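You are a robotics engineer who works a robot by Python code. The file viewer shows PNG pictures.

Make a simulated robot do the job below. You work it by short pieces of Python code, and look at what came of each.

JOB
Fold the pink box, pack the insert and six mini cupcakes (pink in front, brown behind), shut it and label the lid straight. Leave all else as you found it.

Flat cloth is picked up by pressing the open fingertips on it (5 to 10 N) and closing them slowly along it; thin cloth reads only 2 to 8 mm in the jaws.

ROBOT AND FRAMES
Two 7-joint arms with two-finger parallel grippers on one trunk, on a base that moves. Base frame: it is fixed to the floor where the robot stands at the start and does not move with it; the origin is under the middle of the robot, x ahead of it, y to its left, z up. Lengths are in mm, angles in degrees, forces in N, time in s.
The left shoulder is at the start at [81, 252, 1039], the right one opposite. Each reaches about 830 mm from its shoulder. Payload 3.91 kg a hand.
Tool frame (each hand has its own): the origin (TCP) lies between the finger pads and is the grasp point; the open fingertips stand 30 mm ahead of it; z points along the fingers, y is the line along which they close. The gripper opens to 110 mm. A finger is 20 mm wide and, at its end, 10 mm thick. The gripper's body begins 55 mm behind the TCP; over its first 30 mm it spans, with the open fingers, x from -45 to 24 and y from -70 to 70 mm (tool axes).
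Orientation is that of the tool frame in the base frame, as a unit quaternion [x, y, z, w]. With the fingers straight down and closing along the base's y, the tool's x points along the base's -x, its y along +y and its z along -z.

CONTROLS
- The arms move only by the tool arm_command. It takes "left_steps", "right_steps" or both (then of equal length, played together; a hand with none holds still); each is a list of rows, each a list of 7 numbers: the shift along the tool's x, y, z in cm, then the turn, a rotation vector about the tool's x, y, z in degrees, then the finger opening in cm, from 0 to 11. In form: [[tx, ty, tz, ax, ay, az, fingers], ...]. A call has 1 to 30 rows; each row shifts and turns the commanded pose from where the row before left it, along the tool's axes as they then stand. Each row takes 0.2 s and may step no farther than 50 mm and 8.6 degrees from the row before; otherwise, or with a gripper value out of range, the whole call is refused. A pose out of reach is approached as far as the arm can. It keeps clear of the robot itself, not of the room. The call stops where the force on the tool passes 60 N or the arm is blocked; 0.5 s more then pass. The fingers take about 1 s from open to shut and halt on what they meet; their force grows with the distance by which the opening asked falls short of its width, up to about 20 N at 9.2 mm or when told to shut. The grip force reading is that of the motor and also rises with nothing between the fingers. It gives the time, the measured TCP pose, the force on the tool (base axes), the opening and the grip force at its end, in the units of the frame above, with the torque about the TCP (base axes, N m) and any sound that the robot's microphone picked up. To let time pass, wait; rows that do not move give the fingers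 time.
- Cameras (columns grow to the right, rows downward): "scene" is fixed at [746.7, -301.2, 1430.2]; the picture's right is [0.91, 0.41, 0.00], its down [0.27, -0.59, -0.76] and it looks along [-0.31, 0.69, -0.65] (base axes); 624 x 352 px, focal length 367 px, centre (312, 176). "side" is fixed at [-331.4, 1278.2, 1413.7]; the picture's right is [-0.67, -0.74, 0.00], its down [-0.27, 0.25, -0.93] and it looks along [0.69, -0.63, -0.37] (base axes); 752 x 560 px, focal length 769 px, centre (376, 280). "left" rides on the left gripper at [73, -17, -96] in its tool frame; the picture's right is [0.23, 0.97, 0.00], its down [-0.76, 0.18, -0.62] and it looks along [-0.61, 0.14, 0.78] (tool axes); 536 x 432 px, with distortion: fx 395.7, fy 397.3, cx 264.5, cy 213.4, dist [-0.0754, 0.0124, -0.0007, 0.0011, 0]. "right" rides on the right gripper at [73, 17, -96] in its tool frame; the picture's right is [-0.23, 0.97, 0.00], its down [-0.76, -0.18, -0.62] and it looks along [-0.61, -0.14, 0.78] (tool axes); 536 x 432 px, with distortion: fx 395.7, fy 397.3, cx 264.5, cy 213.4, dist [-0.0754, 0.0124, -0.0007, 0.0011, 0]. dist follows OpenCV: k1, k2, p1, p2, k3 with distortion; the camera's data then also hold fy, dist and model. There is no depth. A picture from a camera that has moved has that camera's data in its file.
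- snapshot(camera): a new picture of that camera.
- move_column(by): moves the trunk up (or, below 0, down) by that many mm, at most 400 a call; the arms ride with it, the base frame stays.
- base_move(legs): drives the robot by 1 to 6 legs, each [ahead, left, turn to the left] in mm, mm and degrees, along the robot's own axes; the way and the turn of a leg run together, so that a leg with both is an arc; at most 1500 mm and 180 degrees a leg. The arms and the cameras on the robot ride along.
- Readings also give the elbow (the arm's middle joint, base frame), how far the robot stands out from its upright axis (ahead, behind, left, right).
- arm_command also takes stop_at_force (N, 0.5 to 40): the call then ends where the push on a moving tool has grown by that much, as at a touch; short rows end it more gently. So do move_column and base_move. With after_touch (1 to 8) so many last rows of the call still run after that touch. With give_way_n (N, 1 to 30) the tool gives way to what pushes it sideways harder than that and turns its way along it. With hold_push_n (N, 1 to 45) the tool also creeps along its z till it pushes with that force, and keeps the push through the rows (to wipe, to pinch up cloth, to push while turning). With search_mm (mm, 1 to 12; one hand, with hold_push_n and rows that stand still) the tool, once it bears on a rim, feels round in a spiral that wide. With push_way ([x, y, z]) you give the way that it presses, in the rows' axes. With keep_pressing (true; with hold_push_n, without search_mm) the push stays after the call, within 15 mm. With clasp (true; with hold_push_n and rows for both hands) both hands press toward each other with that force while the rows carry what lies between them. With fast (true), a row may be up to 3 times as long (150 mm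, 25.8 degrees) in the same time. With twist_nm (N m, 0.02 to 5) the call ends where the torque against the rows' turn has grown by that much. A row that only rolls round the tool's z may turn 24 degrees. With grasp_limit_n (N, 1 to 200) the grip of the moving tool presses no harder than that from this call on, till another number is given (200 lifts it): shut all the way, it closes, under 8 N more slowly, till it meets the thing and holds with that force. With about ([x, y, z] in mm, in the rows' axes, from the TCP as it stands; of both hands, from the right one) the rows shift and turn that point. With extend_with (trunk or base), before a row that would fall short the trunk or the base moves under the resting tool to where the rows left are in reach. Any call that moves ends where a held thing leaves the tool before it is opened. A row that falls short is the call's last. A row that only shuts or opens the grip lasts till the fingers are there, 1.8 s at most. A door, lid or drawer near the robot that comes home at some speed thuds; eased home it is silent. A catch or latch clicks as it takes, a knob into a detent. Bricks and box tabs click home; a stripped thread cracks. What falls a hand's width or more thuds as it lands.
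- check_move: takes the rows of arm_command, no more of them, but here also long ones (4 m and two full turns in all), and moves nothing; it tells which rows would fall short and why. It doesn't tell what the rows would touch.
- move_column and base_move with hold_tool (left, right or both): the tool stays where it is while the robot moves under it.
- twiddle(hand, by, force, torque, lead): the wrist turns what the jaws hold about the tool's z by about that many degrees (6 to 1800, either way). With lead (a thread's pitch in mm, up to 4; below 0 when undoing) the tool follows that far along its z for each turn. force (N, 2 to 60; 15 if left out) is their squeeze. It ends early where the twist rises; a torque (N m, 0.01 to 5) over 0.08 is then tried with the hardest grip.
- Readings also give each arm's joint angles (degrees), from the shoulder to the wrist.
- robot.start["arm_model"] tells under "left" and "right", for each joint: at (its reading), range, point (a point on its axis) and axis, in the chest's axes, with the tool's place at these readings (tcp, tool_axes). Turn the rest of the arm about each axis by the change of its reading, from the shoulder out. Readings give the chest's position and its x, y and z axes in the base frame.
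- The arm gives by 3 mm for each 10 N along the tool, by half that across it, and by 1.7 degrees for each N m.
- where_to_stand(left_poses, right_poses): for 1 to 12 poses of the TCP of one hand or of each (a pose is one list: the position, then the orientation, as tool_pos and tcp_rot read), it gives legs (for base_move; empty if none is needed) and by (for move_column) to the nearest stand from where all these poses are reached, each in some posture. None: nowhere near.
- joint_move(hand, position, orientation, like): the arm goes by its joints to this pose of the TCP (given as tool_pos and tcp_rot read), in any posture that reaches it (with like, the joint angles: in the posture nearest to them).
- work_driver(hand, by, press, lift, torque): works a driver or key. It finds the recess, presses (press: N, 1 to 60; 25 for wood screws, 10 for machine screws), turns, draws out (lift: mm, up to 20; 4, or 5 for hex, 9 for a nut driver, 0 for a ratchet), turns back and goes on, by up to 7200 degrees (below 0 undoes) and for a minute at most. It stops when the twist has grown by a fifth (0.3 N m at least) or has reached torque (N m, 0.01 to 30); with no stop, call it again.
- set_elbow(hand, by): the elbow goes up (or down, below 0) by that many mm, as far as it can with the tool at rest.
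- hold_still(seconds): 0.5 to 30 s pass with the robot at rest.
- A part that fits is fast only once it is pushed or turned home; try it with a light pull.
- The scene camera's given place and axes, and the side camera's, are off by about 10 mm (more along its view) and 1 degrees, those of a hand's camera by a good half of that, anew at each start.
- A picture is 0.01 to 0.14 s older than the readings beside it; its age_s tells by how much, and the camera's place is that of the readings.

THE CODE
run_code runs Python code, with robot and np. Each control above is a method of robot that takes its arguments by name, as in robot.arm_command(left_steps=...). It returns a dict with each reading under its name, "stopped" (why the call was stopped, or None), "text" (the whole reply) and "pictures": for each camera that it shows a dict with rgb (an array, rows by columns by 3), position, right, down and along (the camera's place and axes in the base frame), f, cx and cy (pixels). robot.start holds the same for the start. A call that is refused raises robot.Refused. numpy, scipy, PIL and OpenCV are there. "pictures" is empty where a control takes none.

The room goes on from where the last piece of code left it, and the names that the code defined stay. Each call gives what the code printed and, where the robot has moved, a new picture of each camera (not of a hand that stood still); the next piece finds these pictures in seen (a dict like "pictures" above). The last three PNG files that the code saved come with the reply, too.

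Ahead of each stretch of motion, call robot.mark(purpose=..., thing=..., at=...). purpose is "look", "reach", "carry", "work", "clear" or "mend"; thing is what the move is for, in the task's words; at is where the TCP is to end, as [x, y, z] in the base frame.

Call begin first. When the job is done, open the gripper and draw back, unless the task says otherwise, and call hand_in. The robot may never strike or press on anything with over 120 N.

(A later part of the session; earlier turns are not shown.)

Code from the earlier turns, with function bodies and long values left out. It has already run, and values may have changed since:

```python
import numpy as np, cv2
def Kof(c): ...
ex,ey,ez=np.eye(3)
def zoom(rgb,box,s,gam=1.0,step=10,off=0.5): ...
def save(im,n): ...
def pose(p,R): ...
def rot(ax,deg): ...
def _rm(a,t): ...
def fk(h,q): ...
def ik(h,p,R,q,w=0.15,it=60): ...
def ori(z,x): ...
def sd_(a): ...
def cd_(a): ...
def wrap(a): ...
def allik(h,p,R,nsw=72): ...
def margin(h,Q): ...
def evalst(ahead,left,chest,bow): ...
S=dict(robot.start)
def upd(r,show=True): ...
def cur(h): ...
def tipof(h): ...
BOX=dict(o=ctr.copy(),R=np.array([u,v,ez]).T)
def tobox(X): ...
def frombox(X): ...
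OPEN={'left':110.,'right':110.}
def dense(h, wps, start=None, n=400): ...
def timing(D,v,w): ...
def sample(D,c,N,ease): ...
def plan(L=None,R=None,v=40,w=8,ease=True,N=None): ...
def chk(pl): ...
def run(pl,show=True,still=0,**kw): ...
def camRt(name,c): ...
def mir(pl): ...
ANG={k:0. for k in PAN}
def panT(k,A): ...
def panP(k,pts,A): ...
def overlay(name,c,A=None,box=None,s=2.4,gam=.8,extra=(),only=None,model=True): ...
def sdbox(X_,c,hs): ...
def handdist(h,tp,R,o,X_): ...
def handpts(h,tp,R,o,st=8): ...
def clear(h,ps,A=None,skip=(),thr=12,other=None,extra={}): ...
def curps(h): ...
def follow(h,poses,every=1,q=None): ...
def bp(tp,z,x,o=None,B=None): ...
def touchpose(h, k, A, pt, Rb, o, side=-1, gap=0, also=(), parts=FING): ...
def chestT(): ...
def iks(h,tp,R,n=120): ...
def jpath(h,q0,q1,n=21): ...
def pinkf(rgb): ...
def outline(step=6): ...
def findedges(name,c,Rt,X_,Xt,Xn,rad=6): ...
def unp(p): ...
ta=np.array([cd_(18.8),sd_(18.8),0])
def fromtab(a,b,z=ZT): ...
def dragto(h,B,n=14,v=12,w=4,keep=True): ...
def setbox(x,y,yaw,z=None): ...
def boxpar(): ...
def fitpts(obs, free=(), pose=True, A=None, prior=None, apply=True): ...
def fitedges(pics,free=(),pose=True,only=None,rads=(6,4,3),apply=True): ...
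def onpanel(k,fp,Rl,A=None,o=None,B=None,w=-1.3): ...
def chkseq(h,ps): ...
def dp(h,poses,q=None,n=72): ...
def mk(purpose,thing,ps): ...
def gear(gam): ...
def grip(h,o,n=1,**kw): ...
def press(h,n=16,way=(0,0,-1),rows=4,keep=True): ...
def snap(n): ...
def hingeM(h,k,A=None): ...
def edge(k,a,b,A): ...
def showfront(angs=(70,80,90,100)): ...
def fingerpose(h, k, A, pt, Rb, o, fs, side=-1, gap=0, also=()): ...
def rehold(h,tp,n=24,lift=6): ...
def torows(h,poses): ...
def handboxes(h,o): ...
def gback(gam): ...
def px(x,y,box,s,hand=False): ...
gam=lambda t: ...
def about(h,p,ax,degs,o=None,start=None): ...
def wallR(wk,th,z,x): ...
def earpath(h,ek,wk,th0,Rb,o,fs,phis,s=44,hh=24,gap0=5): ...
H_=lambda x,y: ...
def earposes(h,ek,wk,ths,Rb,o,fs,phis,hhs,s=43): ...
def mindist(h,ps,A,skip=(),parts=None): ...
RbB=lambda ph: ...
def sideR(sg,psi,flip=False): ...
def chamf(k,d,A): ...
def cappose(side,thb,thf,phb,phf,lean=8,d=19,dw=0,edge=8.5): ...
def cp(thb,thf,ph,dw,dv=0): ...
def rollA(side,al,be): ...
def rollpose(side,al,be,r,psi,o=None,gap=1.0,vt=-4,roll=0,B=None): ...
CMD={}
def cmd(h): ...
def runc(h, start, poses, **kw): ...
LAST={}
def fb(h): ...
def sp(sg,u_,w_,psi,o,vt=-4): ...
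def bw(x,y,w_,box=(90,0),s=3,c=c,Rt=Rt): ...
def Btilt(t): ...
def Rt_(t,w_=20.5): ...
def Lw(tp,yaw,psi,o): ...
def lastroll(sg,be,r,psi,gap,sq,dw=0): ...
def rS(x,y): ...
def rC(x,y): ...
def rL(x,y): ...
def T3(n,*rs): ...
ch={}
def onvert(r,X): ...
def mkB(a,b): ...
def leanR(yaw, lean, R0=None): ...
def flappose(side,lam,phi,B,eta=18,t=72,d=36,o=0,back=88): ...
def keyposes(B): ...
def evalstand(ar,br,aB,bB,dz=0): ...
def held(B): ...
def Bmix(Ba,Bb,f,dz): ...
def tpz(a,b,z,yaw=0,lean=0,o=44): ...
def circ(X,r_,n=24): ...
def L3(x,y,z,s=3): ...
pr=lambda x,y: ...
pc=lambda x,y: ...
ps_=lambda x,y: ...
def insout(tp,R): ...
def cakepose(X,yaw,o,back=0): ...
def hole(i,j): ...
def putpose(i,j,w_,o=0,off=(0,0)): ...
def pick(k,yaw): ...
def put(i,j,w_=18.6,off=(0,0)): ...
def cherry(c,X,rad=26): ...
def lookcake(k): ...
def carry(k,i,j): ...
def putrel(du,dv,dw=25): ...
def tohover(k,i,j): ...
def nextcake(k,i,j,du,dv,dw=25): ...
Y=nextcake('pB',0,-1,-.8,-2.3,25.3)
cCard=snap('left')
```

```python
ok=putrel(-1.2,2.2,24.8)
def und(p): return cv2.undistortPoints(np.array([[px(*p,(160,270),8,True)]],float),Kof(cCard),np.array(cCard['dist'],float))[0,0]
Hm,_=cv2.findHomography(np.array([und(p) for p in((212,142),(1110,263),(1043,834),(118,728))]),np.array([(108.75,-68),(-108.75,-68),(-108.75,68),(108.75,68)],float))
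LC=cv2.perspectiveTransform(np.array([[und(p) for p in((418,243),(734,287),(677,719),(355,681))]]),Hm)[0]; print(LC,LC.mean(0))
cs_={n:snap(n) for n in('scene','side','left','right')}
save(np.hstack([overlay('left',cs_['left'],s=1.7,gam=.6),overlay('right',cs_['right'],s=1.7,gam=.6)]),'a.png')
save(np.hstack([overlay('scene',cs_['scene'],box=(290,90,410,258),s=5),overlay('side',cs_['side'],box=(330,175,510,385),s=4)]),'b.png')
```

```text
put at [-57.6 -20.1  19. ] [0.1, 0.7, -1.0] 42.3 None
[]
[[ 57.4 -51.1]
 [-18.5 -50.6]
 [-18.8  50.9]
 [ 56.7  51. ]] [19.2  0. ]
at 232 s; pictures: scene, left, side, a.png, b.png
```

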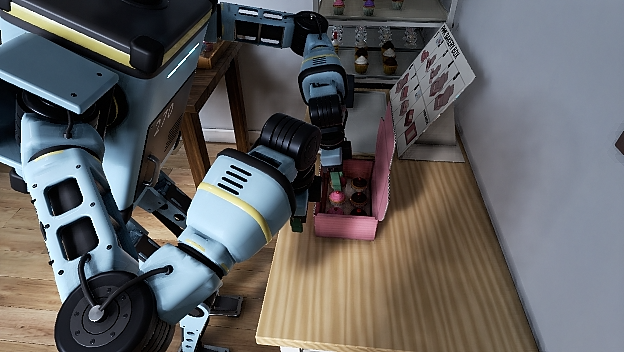

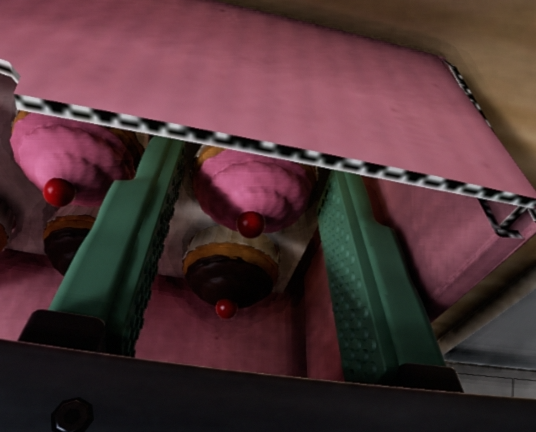

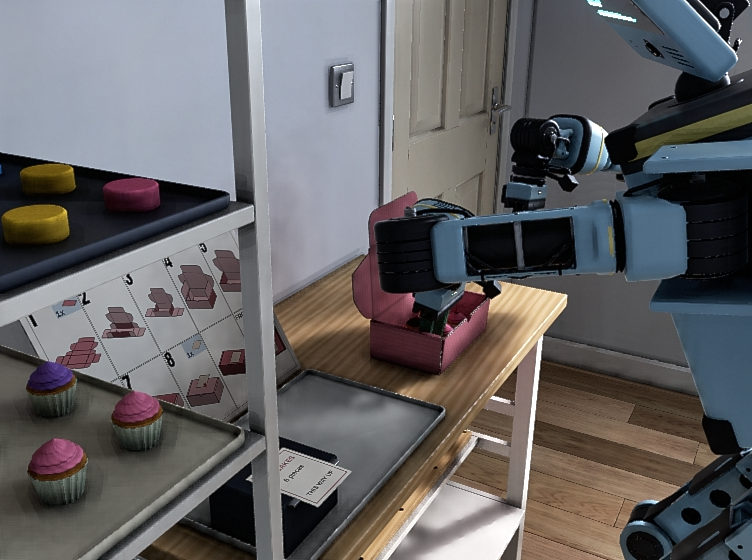

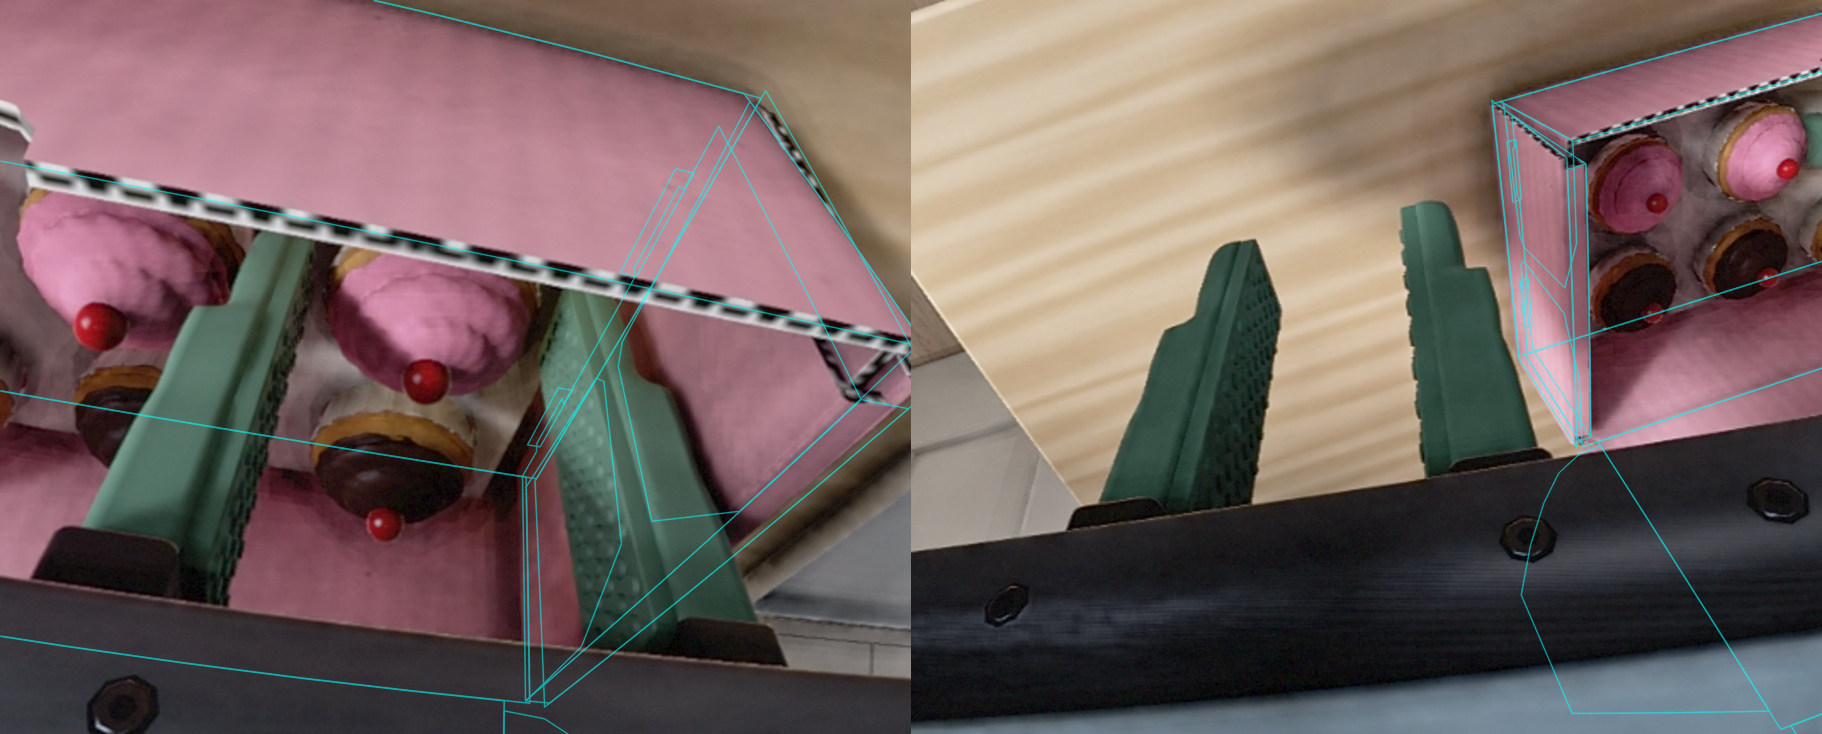

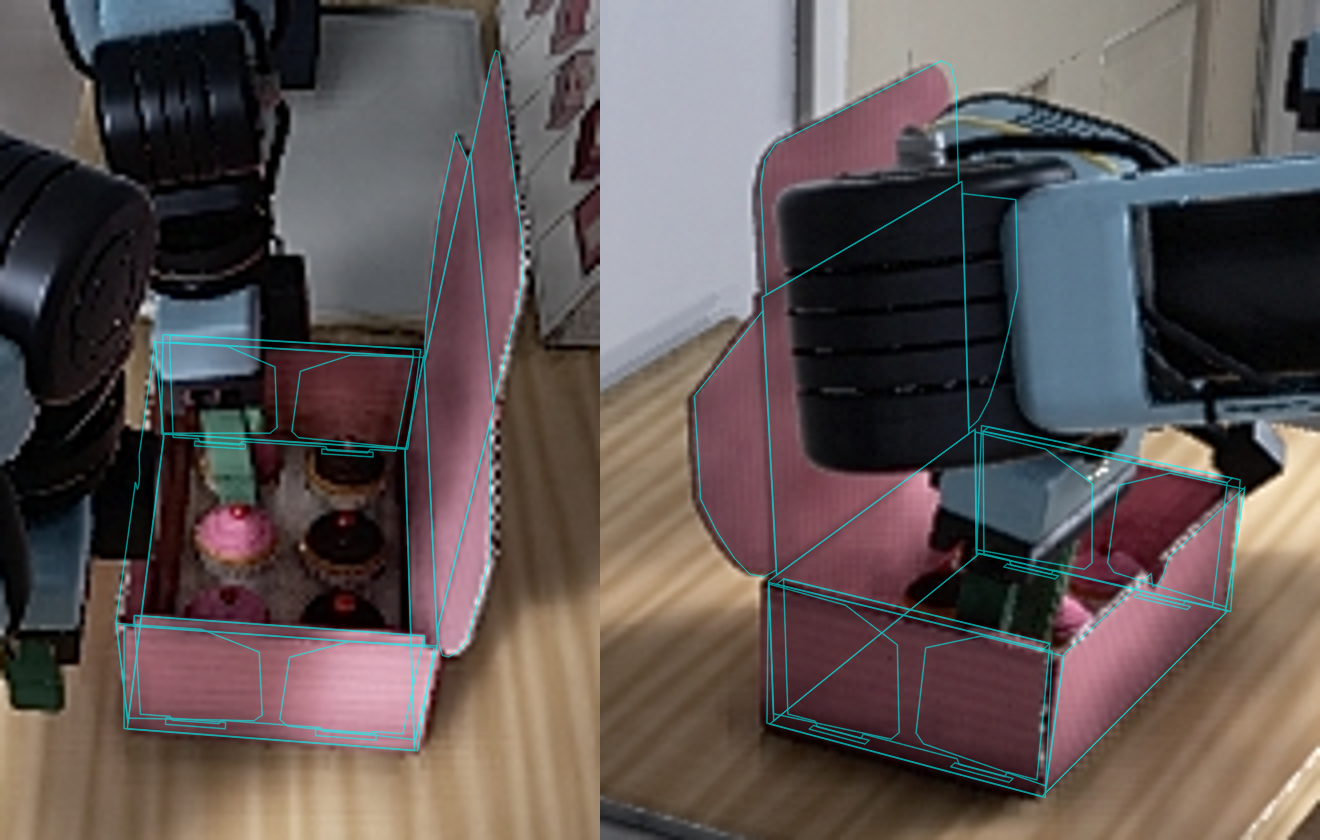

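```python
ANG.update(back=87.3,lid=-1.1,front=85.4,flL=0,flR=0,tuck=0)
ETA={'L':18,'R':40}; HH={'L':'left','R':'right'}
def lidA(lam,phi=0,tau=0,back=None):
    back=ANG['back'] if back is None else back; A=dict(ANG); A.update({'back':back,'lid':lam+90-back,'flL':phi,'flR':phi,'tuck':tau}); return A
def flappose(side,lam,phi,o=0,backoff=0,t=80,d=33,B=None):
    sg=1 if side=='R' else -1; eta=ETA[side]; Rl=ori((-sg*sd_(eta),-cd_(eta),0),(-1,0,0))
    p=onpanel('fl'+side,(sg*(97+d),134.5+t),Rl,lidA(lam,phi),o,B); return (p[0]-backoff*p[1][:,2],p[1],o)
lam0=ANG['back']+ANG['lid']-90
FS=[(lam0,0),(lam0+.5,15),(lam0+1,30),(-2,45),(-1,60),(0,75),(3,88),(8,96),(16,97),(26,96),(36,94),(45,92)]
t0=tipof('left'); R0=cur('left')[1]
preL=flappose('L',lam0,0,30,58); preR=flappose('R',lam0,0,30,58)
wL=[(t0+BOX['R']@[0,-1,32],R0,48),putpose(-.98,-.8,85,46),(frombox((-100,-8,150)),leanR(-30,12,BOX['R']),38),(frombox((-140,25,204)),leanR(-72,16,BOX['R']),32),preL]
wR=[bp((190,-10,180),(-.5,0,-1),(-1,-1,0),30),preR]
pl=plan(L=wL,R=wR,v=36,w=8); PLN=pl; print(len(pl['left']))
for h in pl: print(h,[x for p in pl[h][2:] for x in clear(h,p,thr=8)])
print([x for a,b in zip(pl['left'],pl['right']) for x in clear('left',a,other=b,thr=0) if 'other' in x])
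chk(pl)
for s in'LR':
    h=HH[s]; ps=[flappose(s,lam0,0,30,b) for b in(30,0)]+[flappose(s,*f) for f in FS]
    for f,p in zip([(lam0,0)]*2+FS,ps): 
        cl=clear(h,p,lidA(*f),skip=('fl'+s,),thr=10)
        if cl: print(s,f,cl)
    Q=dp(h,pl[h][1::2]+ps); print(Q[-14::2].round(0),Q[-1].round(0),margin(h,Q).round(0)); print(chkseq(h,pl[h][1::2]+ps))
```

```text
15
left []
right []
[]
check: every row is in reach
[[ 110.   29.  -78.   76.   98.  -88.  -43.]
 [ 107.   28.  -77.   76.   96.  -86.  -43.]
 [ 105.   33.  -76.   92.   84.  -82.   -3.]
 [ 106.   32.  -78.  102.   73.  -84.   38.]
 [ 110.   27.  -86.  106.   65.  -88.   76.]
 [ 113.   27.  -96.  116.   51.  -88.   99.]
 [ 110.   25. -110.  127.   21.  -94.  114.]] [ 108.   23. -117.  127.    8.  -99.  118.] [32. 29. 30. 30. 30. 28. 27. 27. 29. 29. 32. 33. 31. 31. 29. 27. 27. 27. 21. 17. 16.]
every row is in reach
[[ 121.   43. -103.   78.  -46.   64.  -66.]
 [ 124.   39. -114.   78.  -39.   57.  -70.]
 [ 148.   36. -145.  104.  -38.   18.  -37.]
 [ 138.   42. -126.  120.   55.  -40. -112.]
 [ 121.   35. -108.  123.   42.  -78.  -82.]
 [ 101.   32.  -96.  127.   17.  -99.  -78.]
 [  81.   33.  -97.  128.  -24.  -99.  -83.]] [ 75.  34. -99. 123. -40. -96. -82.] [25. 29. 33. 36. 40. 43. 46. 44. 40. 33. 19.  2.  0. 21. 21. 21. 20. 16. 14. 16. 19.]
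right hand would fall short: row 21 (row 21: joint 3, 5 at its end (1 is at the shoulder); short by 19.0 mm and 10.0 degrees; another posture of the arm reaches the last pose; with extend_with the robot looks for a place from which the rows are in reach)
at 232 s; pictures: scene, side
```

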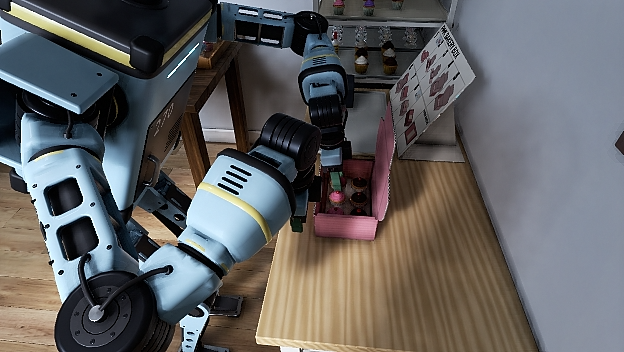

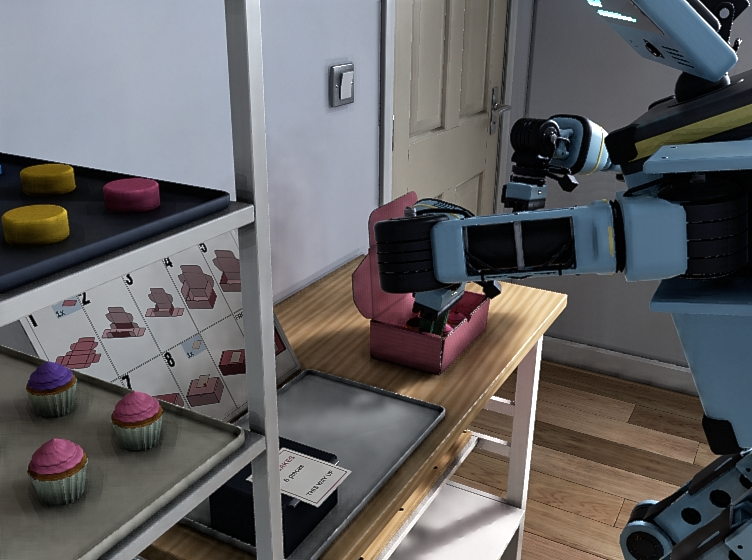

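```python
ETA={'L':32,'R':22}; TD={'L':(86,36.5),'R':(82,35)}
def flappose(side,lam,phi,o=0,backoff=0,B=None,A=None):
    sg=1 if side=='R' else -1; eta=ETA[side]; t,d=TD[side]; Rl=ori((-sg*sd_(eta),-cd_(eta),0),(-1,0,0))
    p=onpanel('fl'+side,(sg*(97+d),134.5+t),Rl,lidA(lam,phi) if A is None else A,o,B); return (p[0]-backoff*p[1][:,2],p[1],o)
def dpb(h,poses,sgn,q=None,n=96):
    q=np.array(S[h+'_joint angles']) if q is None else q; prev=q[None]; cost=np.zeros(1); back=[]; Qs=[]
    for tp,R,o in poses:
        Q,E,L=iks(h,tp,R,n); Q=Q[Q[:,5]*sgn>0] if len(Q) else Q
        if not len(Q): print('no ik'); return None
        D=((Q[:,None]-prev[None])**2).sum(2)/20+cost[None]; back.append(D.argmin(1)); cost=D.min(1)+np.maximum(0,30-margin(h,Q))**2/10; prev=Q; Qs.append(Q)
    j=cost.argmin(); out=[]
    for Q,b in zip(Qs[::-1],back[::-1]): out.append(Q[j]); j=b[j]
    return np.array(out[::-1])
FS=[(lam0,0),(lam0+.5,15),(lam0+1,30),(-2,45),(-1,60),(0,75),(3,88),(8,96),(16,97),(25,96),(34,94),(43,92)]
def tuckpose(lam,tau,r,t2=None,o=None,pitch=0,u_=15,lean=8,gap=0,A=None):
    A=lidA(lam,90,tau) if A is None else A; n=panT('tuck',A)[0][:,2]; c1=panP('tuck',[(u_,263+r,-1.3)],A)[0]
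    if t2 is not None:
        c2=panP('lid',[(u_,134.5+t2,-1.3-gap)],A)[0]; d=c2-c1; o=np.hypot(d[1],d[2]); pitch=np.degrees(np.arctan2(d[2],d[1]))
    Rb=rot(ex,pitch)@ori((-sd_(lean),0,-cd_(lean)),(-1,0,0)); y=Rb[:,1]
    c1=c1-n*max(0,(-8.5*y)@n); return (frombox(c1+y*o/2),BOX['R']@Rb,o),A
TS=[(43,0,52,None,90,0),(43,20,52,None,90,-2),(43,40,51,None,94,-5),(43,58,50,None,98,-9),(43.5,70,49,None,100,-13),(47,84,47,55),(52,97,45,50),(57,105,43,46),(62,106,40,43),(67,104,36,42)]
PT=[tuckpose(*a) for a in TS]
for a,(p,A) in zip(TS,PT): print(a[:2],tobox(p[0]).round(1),round(p[2]),'pitch %.0f'%np.degrees(np.arcsin((BOX['R'].T@p[1])[2,1])),clear('right',p,A,thr=6,other=flappose('L',43,92) if a[1]<=70 else None),'| L',clear('left',flappose('L',43,92),A,skip=('flL',),thr=8) if a[1]<=70 else '')
preL=flappose('L',lam0,0,30,58); preR=flappose('R',lam0,0,30,58)
wL=[(t0+BOX['R']@[0,-1,32],R0,48),putpose(-.98,-.8,85,46),(frombox((-105,-8,150)),leanR(-30,16,BOX['R']),38),(frombox((-155,25,200)),leanR(-72,27,BOX['R']),32),preL]
wR=[bp((180,-10,190),(-.33,0,-1),(-1,-1,0),30),preR]
pl=plan(L=wL,R=wR,v=36,w=8); PLN=pl; print(len(pl['left']))
for h in pl: print(h,[x for p in pl[h][2:] for x in clear(h,p,thr=8)])
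for s in'LR':
    h=HH[s]; ps=[flappose(s,lam0,0,30,b) for b in(0,)]+[flappose(s,*f) for f in FS[1:]]
    for f,p in zip(FS,ps): 
        cl=clear(h,p,lidA(*f),skip=('fl'+s,),thr=12)
        if cl: print(s,f,cl)
    if s=='R': ps+=[flappose('R',43,92,20,50),PT[0][0],PT[3][0],PT[6][0],PT[9][0]]
    Q=dpb(h,pl[h][2::3]+ps,1 if s=='R' else -1); print(Q[5::2].round(0),margin(h,Q).round(0)); print(chkseq(h,pl[h][2::3]+ps))
```

```text
(43, 0) [ 15.   -2.9 205.1] 90 pitch 0 ['tip-/tuck 0'] | L []
(43, 20) [ 15.  -17.1 188.3] 90 pitch -2 ['tip-/tuck -1'] | L []
(43, 40) [ 15.  -21.5 165.6] 94 pitch -5 ['tip-/tuck -1'] | L []
(43, 58) [ 15.  -18.9 146. ] 98 pitch -9 ['tip-/tuck 1'] | L []
(43.5, 70) [ 15.  -15.5 131.5] 100 pitch -13 ['tip-/tuck 1'] | L ['fin-/tuck 4']
(47, 84) [ 15.  -15.1 116. ] 93 pitch -12 ['tip+/lid -1', 'tip-/tuck 0'] | L 
(52, 97) [ 15.  -12.4 104.4] 87 pitch -6 ['tip+/lid -0', 'tip-/tuck 1'] | L 
(57, 105) [ 15.  -10.4  95.7] 84 pitch -2 ['tip+/lid 1', 'tip-/tuck 0'] | L 
(62, 106) [ 15.  -10.5  89.3] 86 pitch -0 ['tip+/lid -1', 'tip-/tuck 1'] | L 
(67, 104) [ 15.  -12.   84.2] 87 pitch 2 ['tip+/lid -0', 'tip-/tuck 0'] | L 
15
left []
right []
[[  98.   32.  -66.   77.   99.  -82.  -48.]
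 [  95.   40.  -66.  100.   81.  -72.   -4.]
 [ 100.   39.  -76.  114.   60.  -75.   43.]
 [ 108.   30.  -88.  117.   49.  -88.   84.]
 [ 113.   25. -103.  123.   34.  -93.  109.]
 [ 107.   22. -115.  128.    6. -103.  117.]] [31. 31. 32. 35. 27. 33. 38. 43. 36. 30. 28. 27. 23. 21. 17. 12.  8.]
every row is in reach
[[ 107.   35.  -79.   79.  -79.   82.  -47.]
 [ 108.   41.  -81.   97.  -91.   74.   -5.]
 [ 111.   41.  -87.  108. -106.   75.   39.]
 [ 120.   34.  -99.  113. -114.   78.   81.]
 [ 128.   29. -114.  123. -129.   78.  111.]
 [ 133.   17. -135.  131. -153.   84.  139.]
 [ 125.   15. -135.  140. -164.  105.  141.]
 [ 111.   20.  -85.   90.  -83.   89.  -20.]
 [ 105.   22.  -87.   97. -100.   82.  -15.]] [24. 25. 28. 27. 26. 33. 37. 41. 41. 36. 33. 31. 28. 21. 16. 11.  1.  0. 25. 26. 30. 33.]
every row is in reach
at 232 s; pictures: scene, side
```

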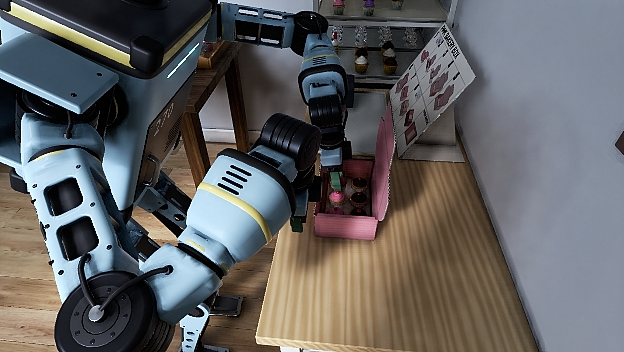

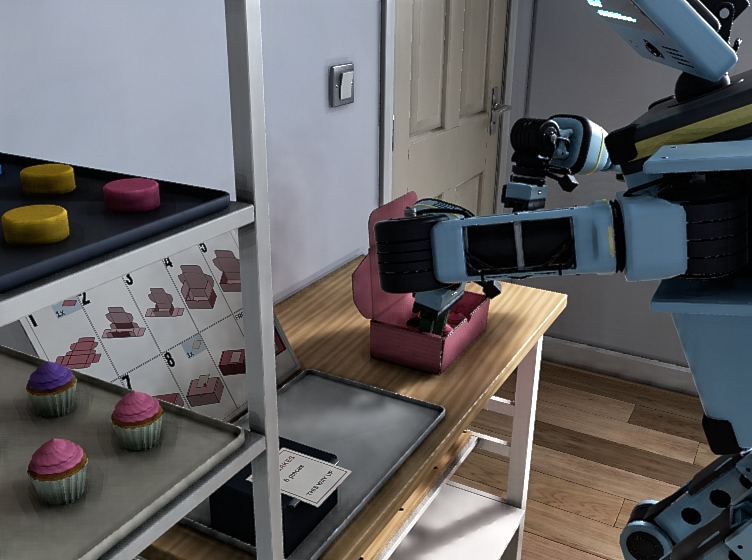

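```python
mk('reach','side flaps of the lid',flappose('L',lam0,0))
r=run(PLN,grasp_limit_n=200)
cs_={n:snap(n) for n in('scene','side','left','right')}
save(np.hstack([overlay('left',cs_['left'],s=1.8,gam=.7),overlay('right',cs_['right'],s=1.8,gam=.7)]),'a.png')
save(np.hstack([overlay('scene',cs_['scene'],box=(290,90,410,258),s=5),overlay('side',cs_['side'],box=(330,175,510,385),s=4)]),'b.png')
print(tobox(preL[0]),tobox(preR[0]))
```

```text
t 235.6 stopped: None
  left tip [568.7 513.6 986. ] box [-163.5   80.9  203.7] F [-0.4, 0.6, -0.6] M [0.01, 0.01, 0.04] w 30.7 0.2 q [111, 36, -79, 75, 112, -80, -52]
  right tip [666.9 212.6 985.5] box [153.1  79.2 203.2] F [-0.1, 0.2, 0.1] M [0.02, 0.0, 0.0] w 30.1 0.0 q [100, 32, -56, 76, -90, 100, -47]
  > left joints allow a turn about the tool's z of: [120.0, -250.0]
  > right joints allow a turn about the tool's z of: [220.0, -120.0]
[-164.2   80.   202.7] [153.7  80.  203.3]
at 236 s; pictures: scene, right, left, side, a.png, b.png
```

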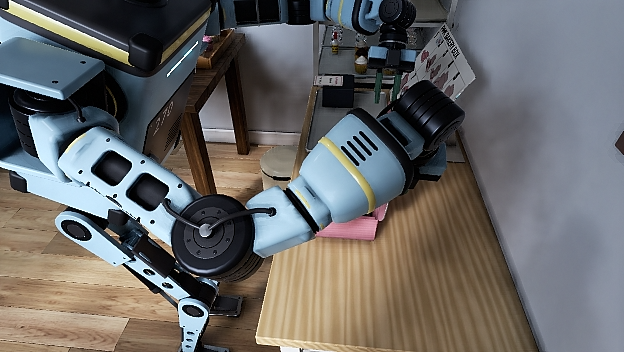

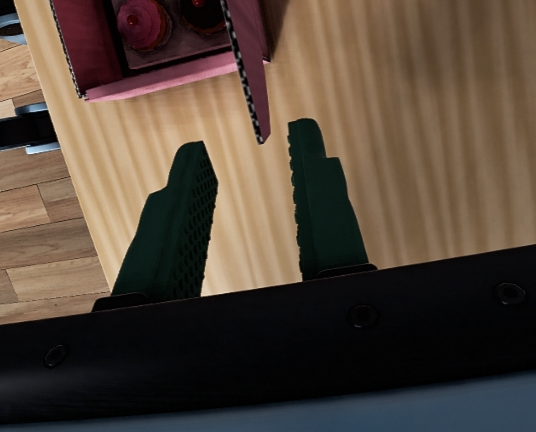

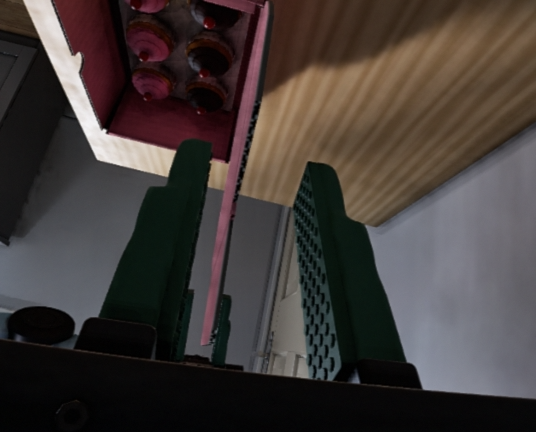

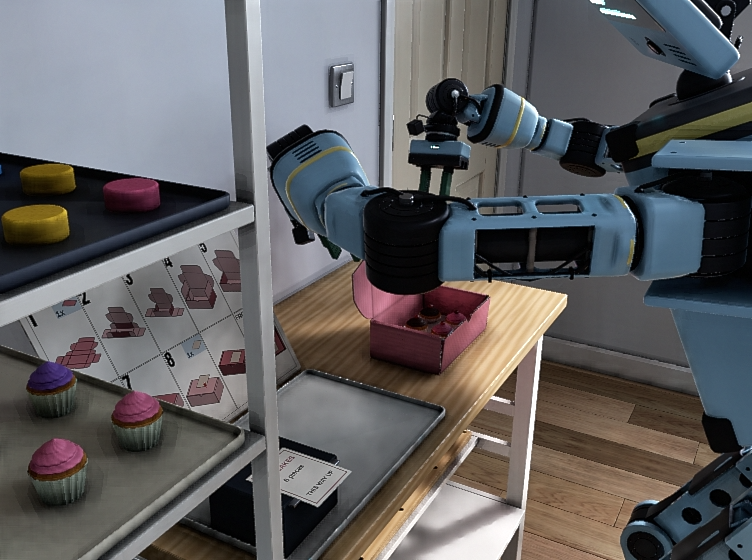

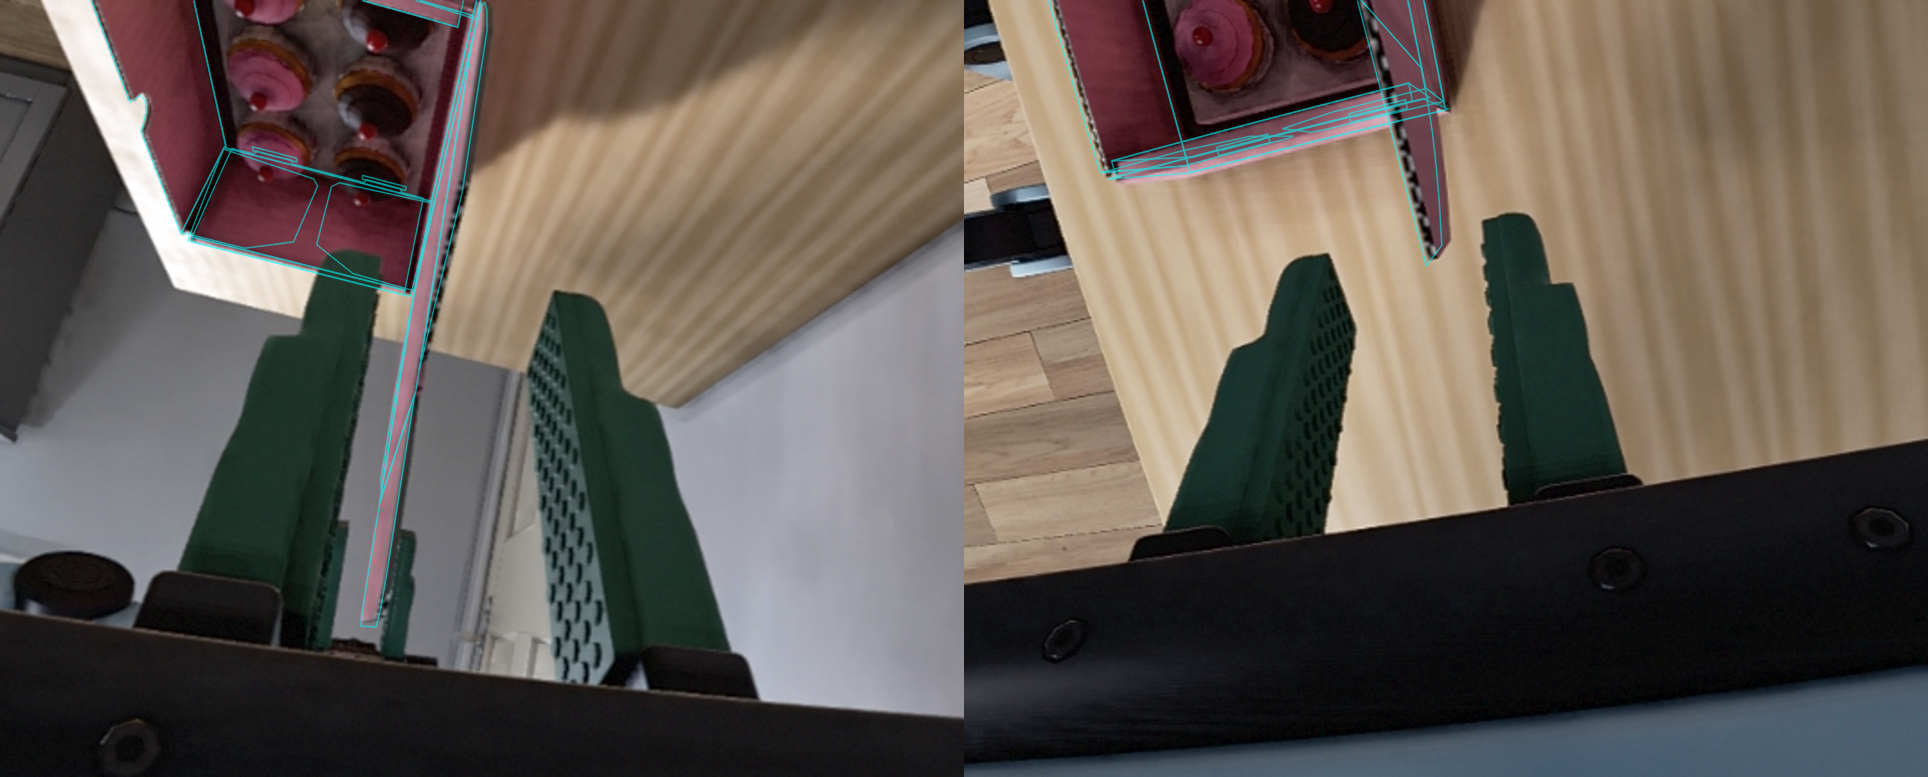

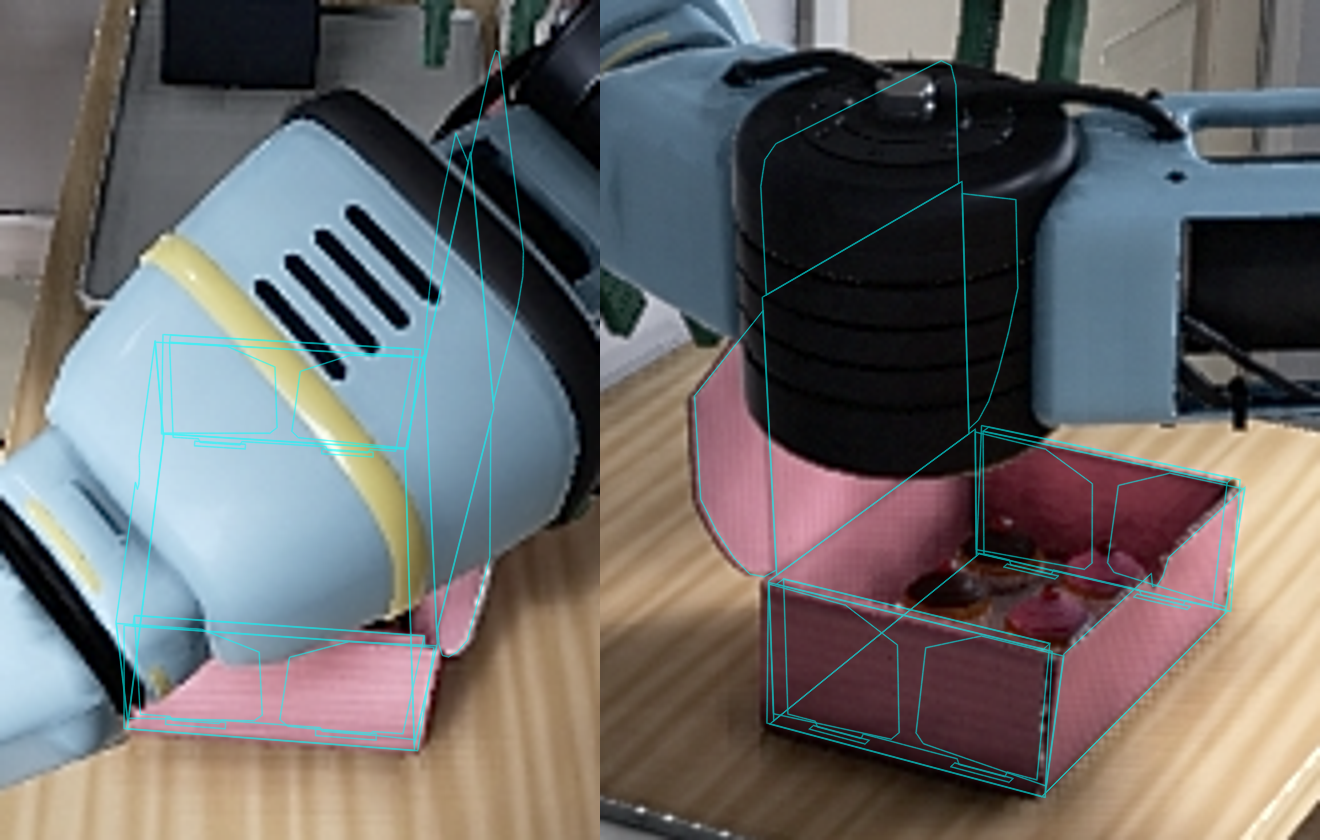

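```python
def run2(seq,start=None,**kw):
    if start: CMD.update(start)
    try: r=run(seq,**kw)
    finally: CMD.clear()
    for h in seq: LAST[h]=seq[h][-1]; fb(h)
    return r
seq={HH[s]:[flappose(s,lam0,0,o,b) for b,o in((48,28),(28,24),(10,20),(2,18),(0,18))] for s in'LR'}
r=run2(seq,show=False)
r=upd(robot.arm_command(left_steps=[[0]*7],right_steps=[[0]*7])); OPEN.update(left=0.,right=0.)
if not r['stopped'] and all(.8<S[h+'_gripper_width']<4 for h in HH.values()):
    mk('work','side flaps of the lid',flappose('L',8,96))
    F1=[(np.interp(p,[0,60,80,96],[lam0,-1,1.5,8]),p) for p in(4,11,19,27,35,43,51,59,67,75,82,88,93,96)]
    r=run2({HH[s]:[flappose(s,*f) for f in F1] for s in'LR'},start={h:LAST[h] for h in HH.values()})
    ANG.update(lidA(8,96))
cs_={n:snap(n) for n in('scene','side','left','right')}
save(np.hstack([overlay('left',cs_['left'],s=1.8,gam=.6),overlay('right',cs_['right'],s=1.8,gam=.6)]),'a.png')
save(np.hstack([overlay('scene',cs_['scene'],box=(290,90,410,258),s=5),overlay('side',cs_['side'],box=(330,175,510,385),s=4)]),'b.png')
```

```text
left Fbox [-0.8  0.1  0.3] Mv 0.02 psi -31.9
   right Fbox [ 0.5 -0.4  0.6] Mv -0.00 psi 22.1
t 237.8 stopped: None
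  left tip [573.3 484.1 936. ] box [-134.    76.   153.7] F [-0.3, 0.3, 1.0] M [0.02, 0.07, -0.04] w 2.3 20.3 q [108, 34, -82, 77, 110, -74, -51]
  right tip [658.6 232.  931.3] box [132.2  77.5 149. ] F [0.5, 1.1, 0.0] M [0.03, -0.01, 0.01] w 2.4 20.3 q [95, 31, -57, 78, -93, 95, -46]
  > left joints allow a turn about the tool's z of: [120.0, -250.0]
  > right joints allow a turn about the tool's z of: [220.0, -120.0]
t 241.2 stopped: None
  left tip [534.7 427.7 928.7] box [-92.6  21.6 146.4] F [1.1, -4.9, 0.8] M [-0.02, 0.03, -0.3] w 2.6 20.0 q [111, 26, -94, 118, 43, -91, 99]
  right tip [595.8 250.9 924.9] box [ 94.4  23.8 142.6] F [-0.9, 4.3, 0.1] M [-0.08, 0.06, 0.31] w 2.4 19.6 q [92, 30, -68, 116, -136, 102, 79]
  > left joints allow a turn about the tool's z of: [310.0, -150.0]
  > right joints allow a turn about the tool's z of: [110.0, -280.0]
   left Fbox [ 5.  -0.5  0.8] Mv -0.01 psi 3.7
   right Fbox [-4.4  0.5  0.1] Mv -0.06 psi -2.0
at 241 s; pictures: scene, right, left, side, a.png, b.png
```

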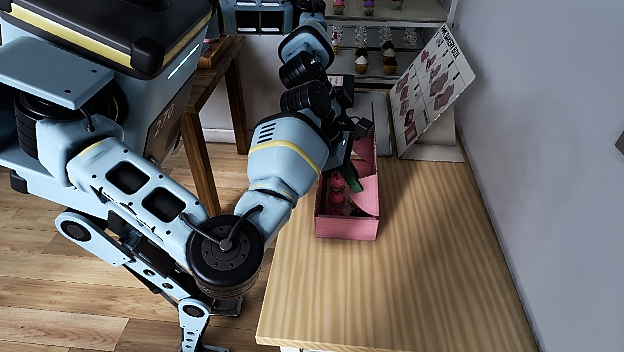

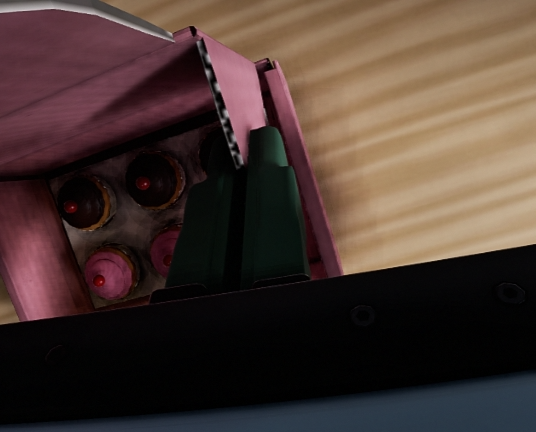

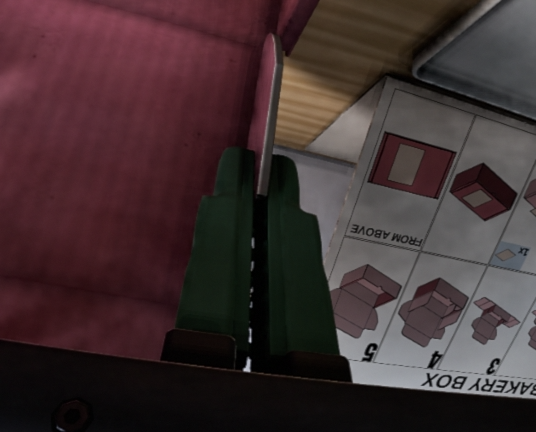

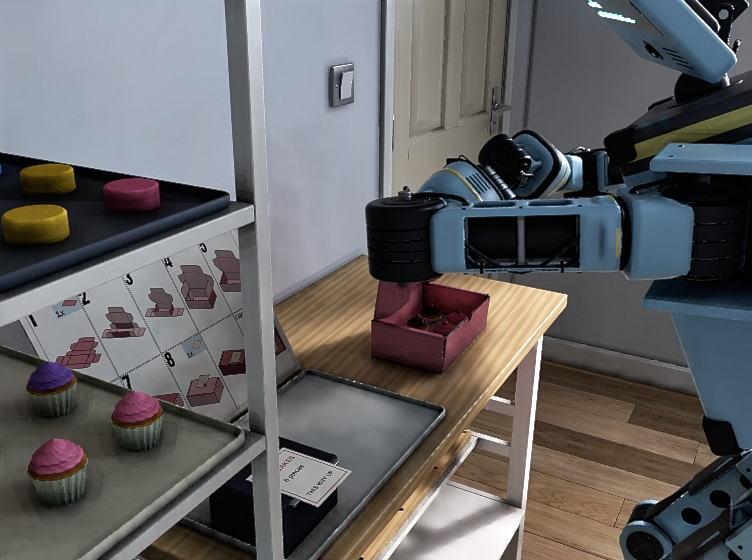

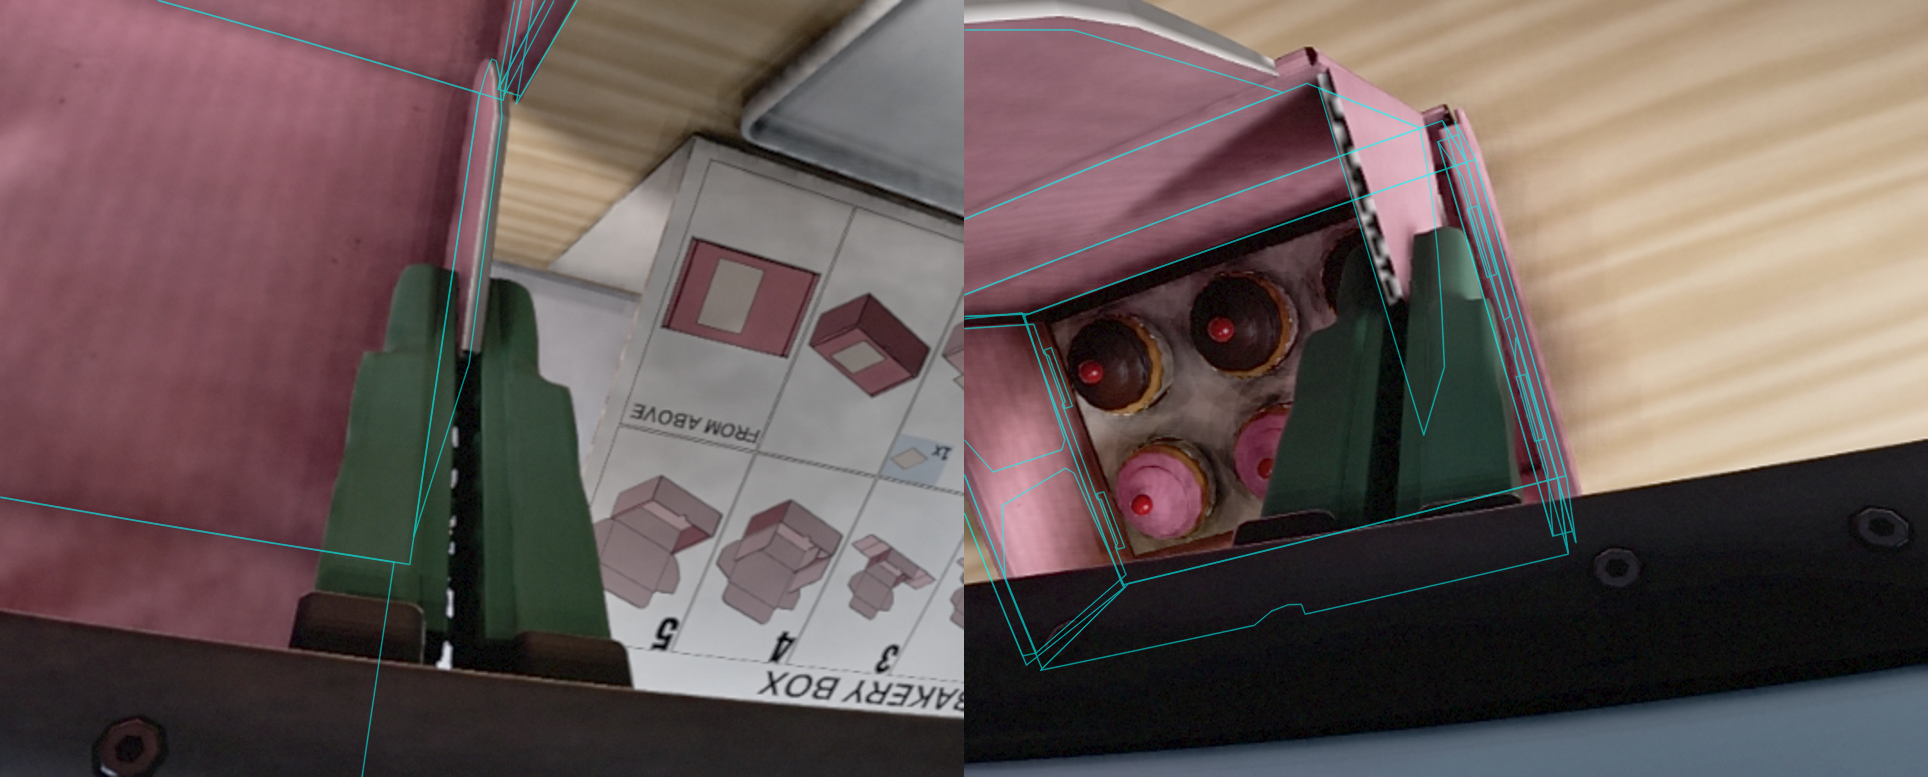

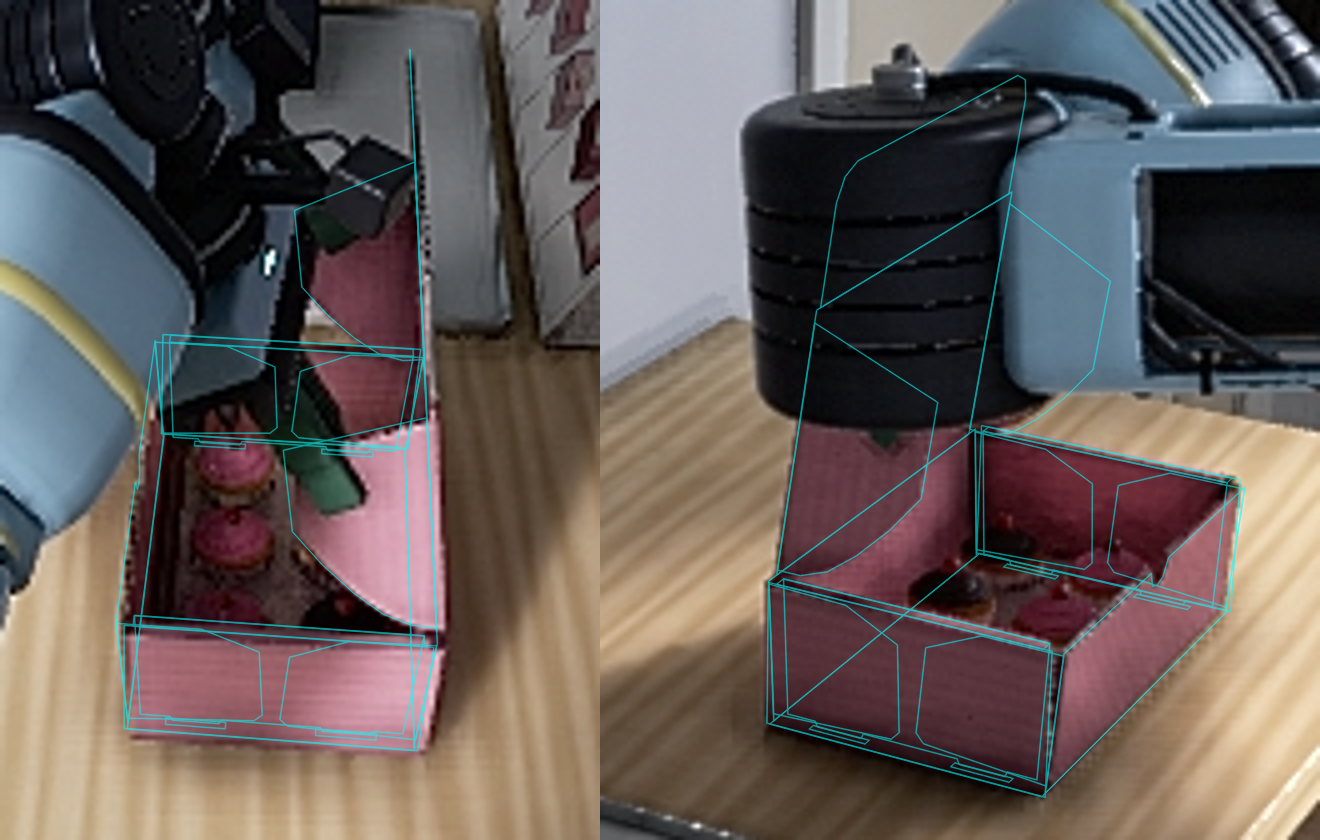

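```python
def fp2(s,lam,phi,du,o=0,backoff=0):
    p=flappose(s,lam,phi,o,backoff); return (p[0]+BOX['R']@[du*(1 if s=='L' else -1),0,0],p[1],p[2])
F2=[(10,96,.6),(13,96.5,1.2),(16.5,97,1.5),(20,97,1.5),(23.5,96.5,1.5),(27,95.5,1.5),(30,94.5,1.5),(32,94,1.5)]
mk('work','lid of the pink box',flappose('L',43,92))
r=run2({HH[s]:[fp2(s,*f) for f in F2] for s in'LR'},start={h:LAST[h] for h in HH.values()})
ANG.update(lidA(32,94))
cs_={n:snap(n) for n in('scene','side','left','right')}
save(np.hstack([overlay('left',cs_['left'],s=1.8,gam=.6),overlay('right',cs_['right'],s=1.8,gam=.6)]),'a.png')
save(np.hstack([overlay('scene',cs_['scene'],box=(290,90,410,258),s=5),overlay('side',cs_['side'],box=(330,175,510,385),s=4)]),'b.png')
print('lid moment',hingeM('left','lid')+hingeM('right','lid'))
```

```text
t 243.1 stopped: None
  left tip [507.  421.2 904.1] box [-95.2  -6.8 121.8] F [1.4, -1.2, 3.0] M [0.08, 0.04, -0.06] w 2.6 20.4 q [106, 24, -111, 128, 8, -101, 114]
  right tip [571.5 242.3 901.3] box [ 94.9  -2.  119. ] F [0.4, -0.7, 0.6] M [0.04, -0.08, 0.08] w 2.4 19.6 q [100, 34, -100, 130, -164, 95, 103]
  > left joints allow a turn about the tool's z of: [330.0, -140.0]
  > right joints allow a turn about the tool's z of: [70.0, -320.0]
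   left Fbox [1.6 1.  3. ] Mv 0.09 psi 4.4
   right Fbox [0.8 0.2 0.6] Mv 0.01 psi -2.2
lid moment -0.36672136636932257
at 243 s; pictures: scene, right, left, side, a.png, b.png
```

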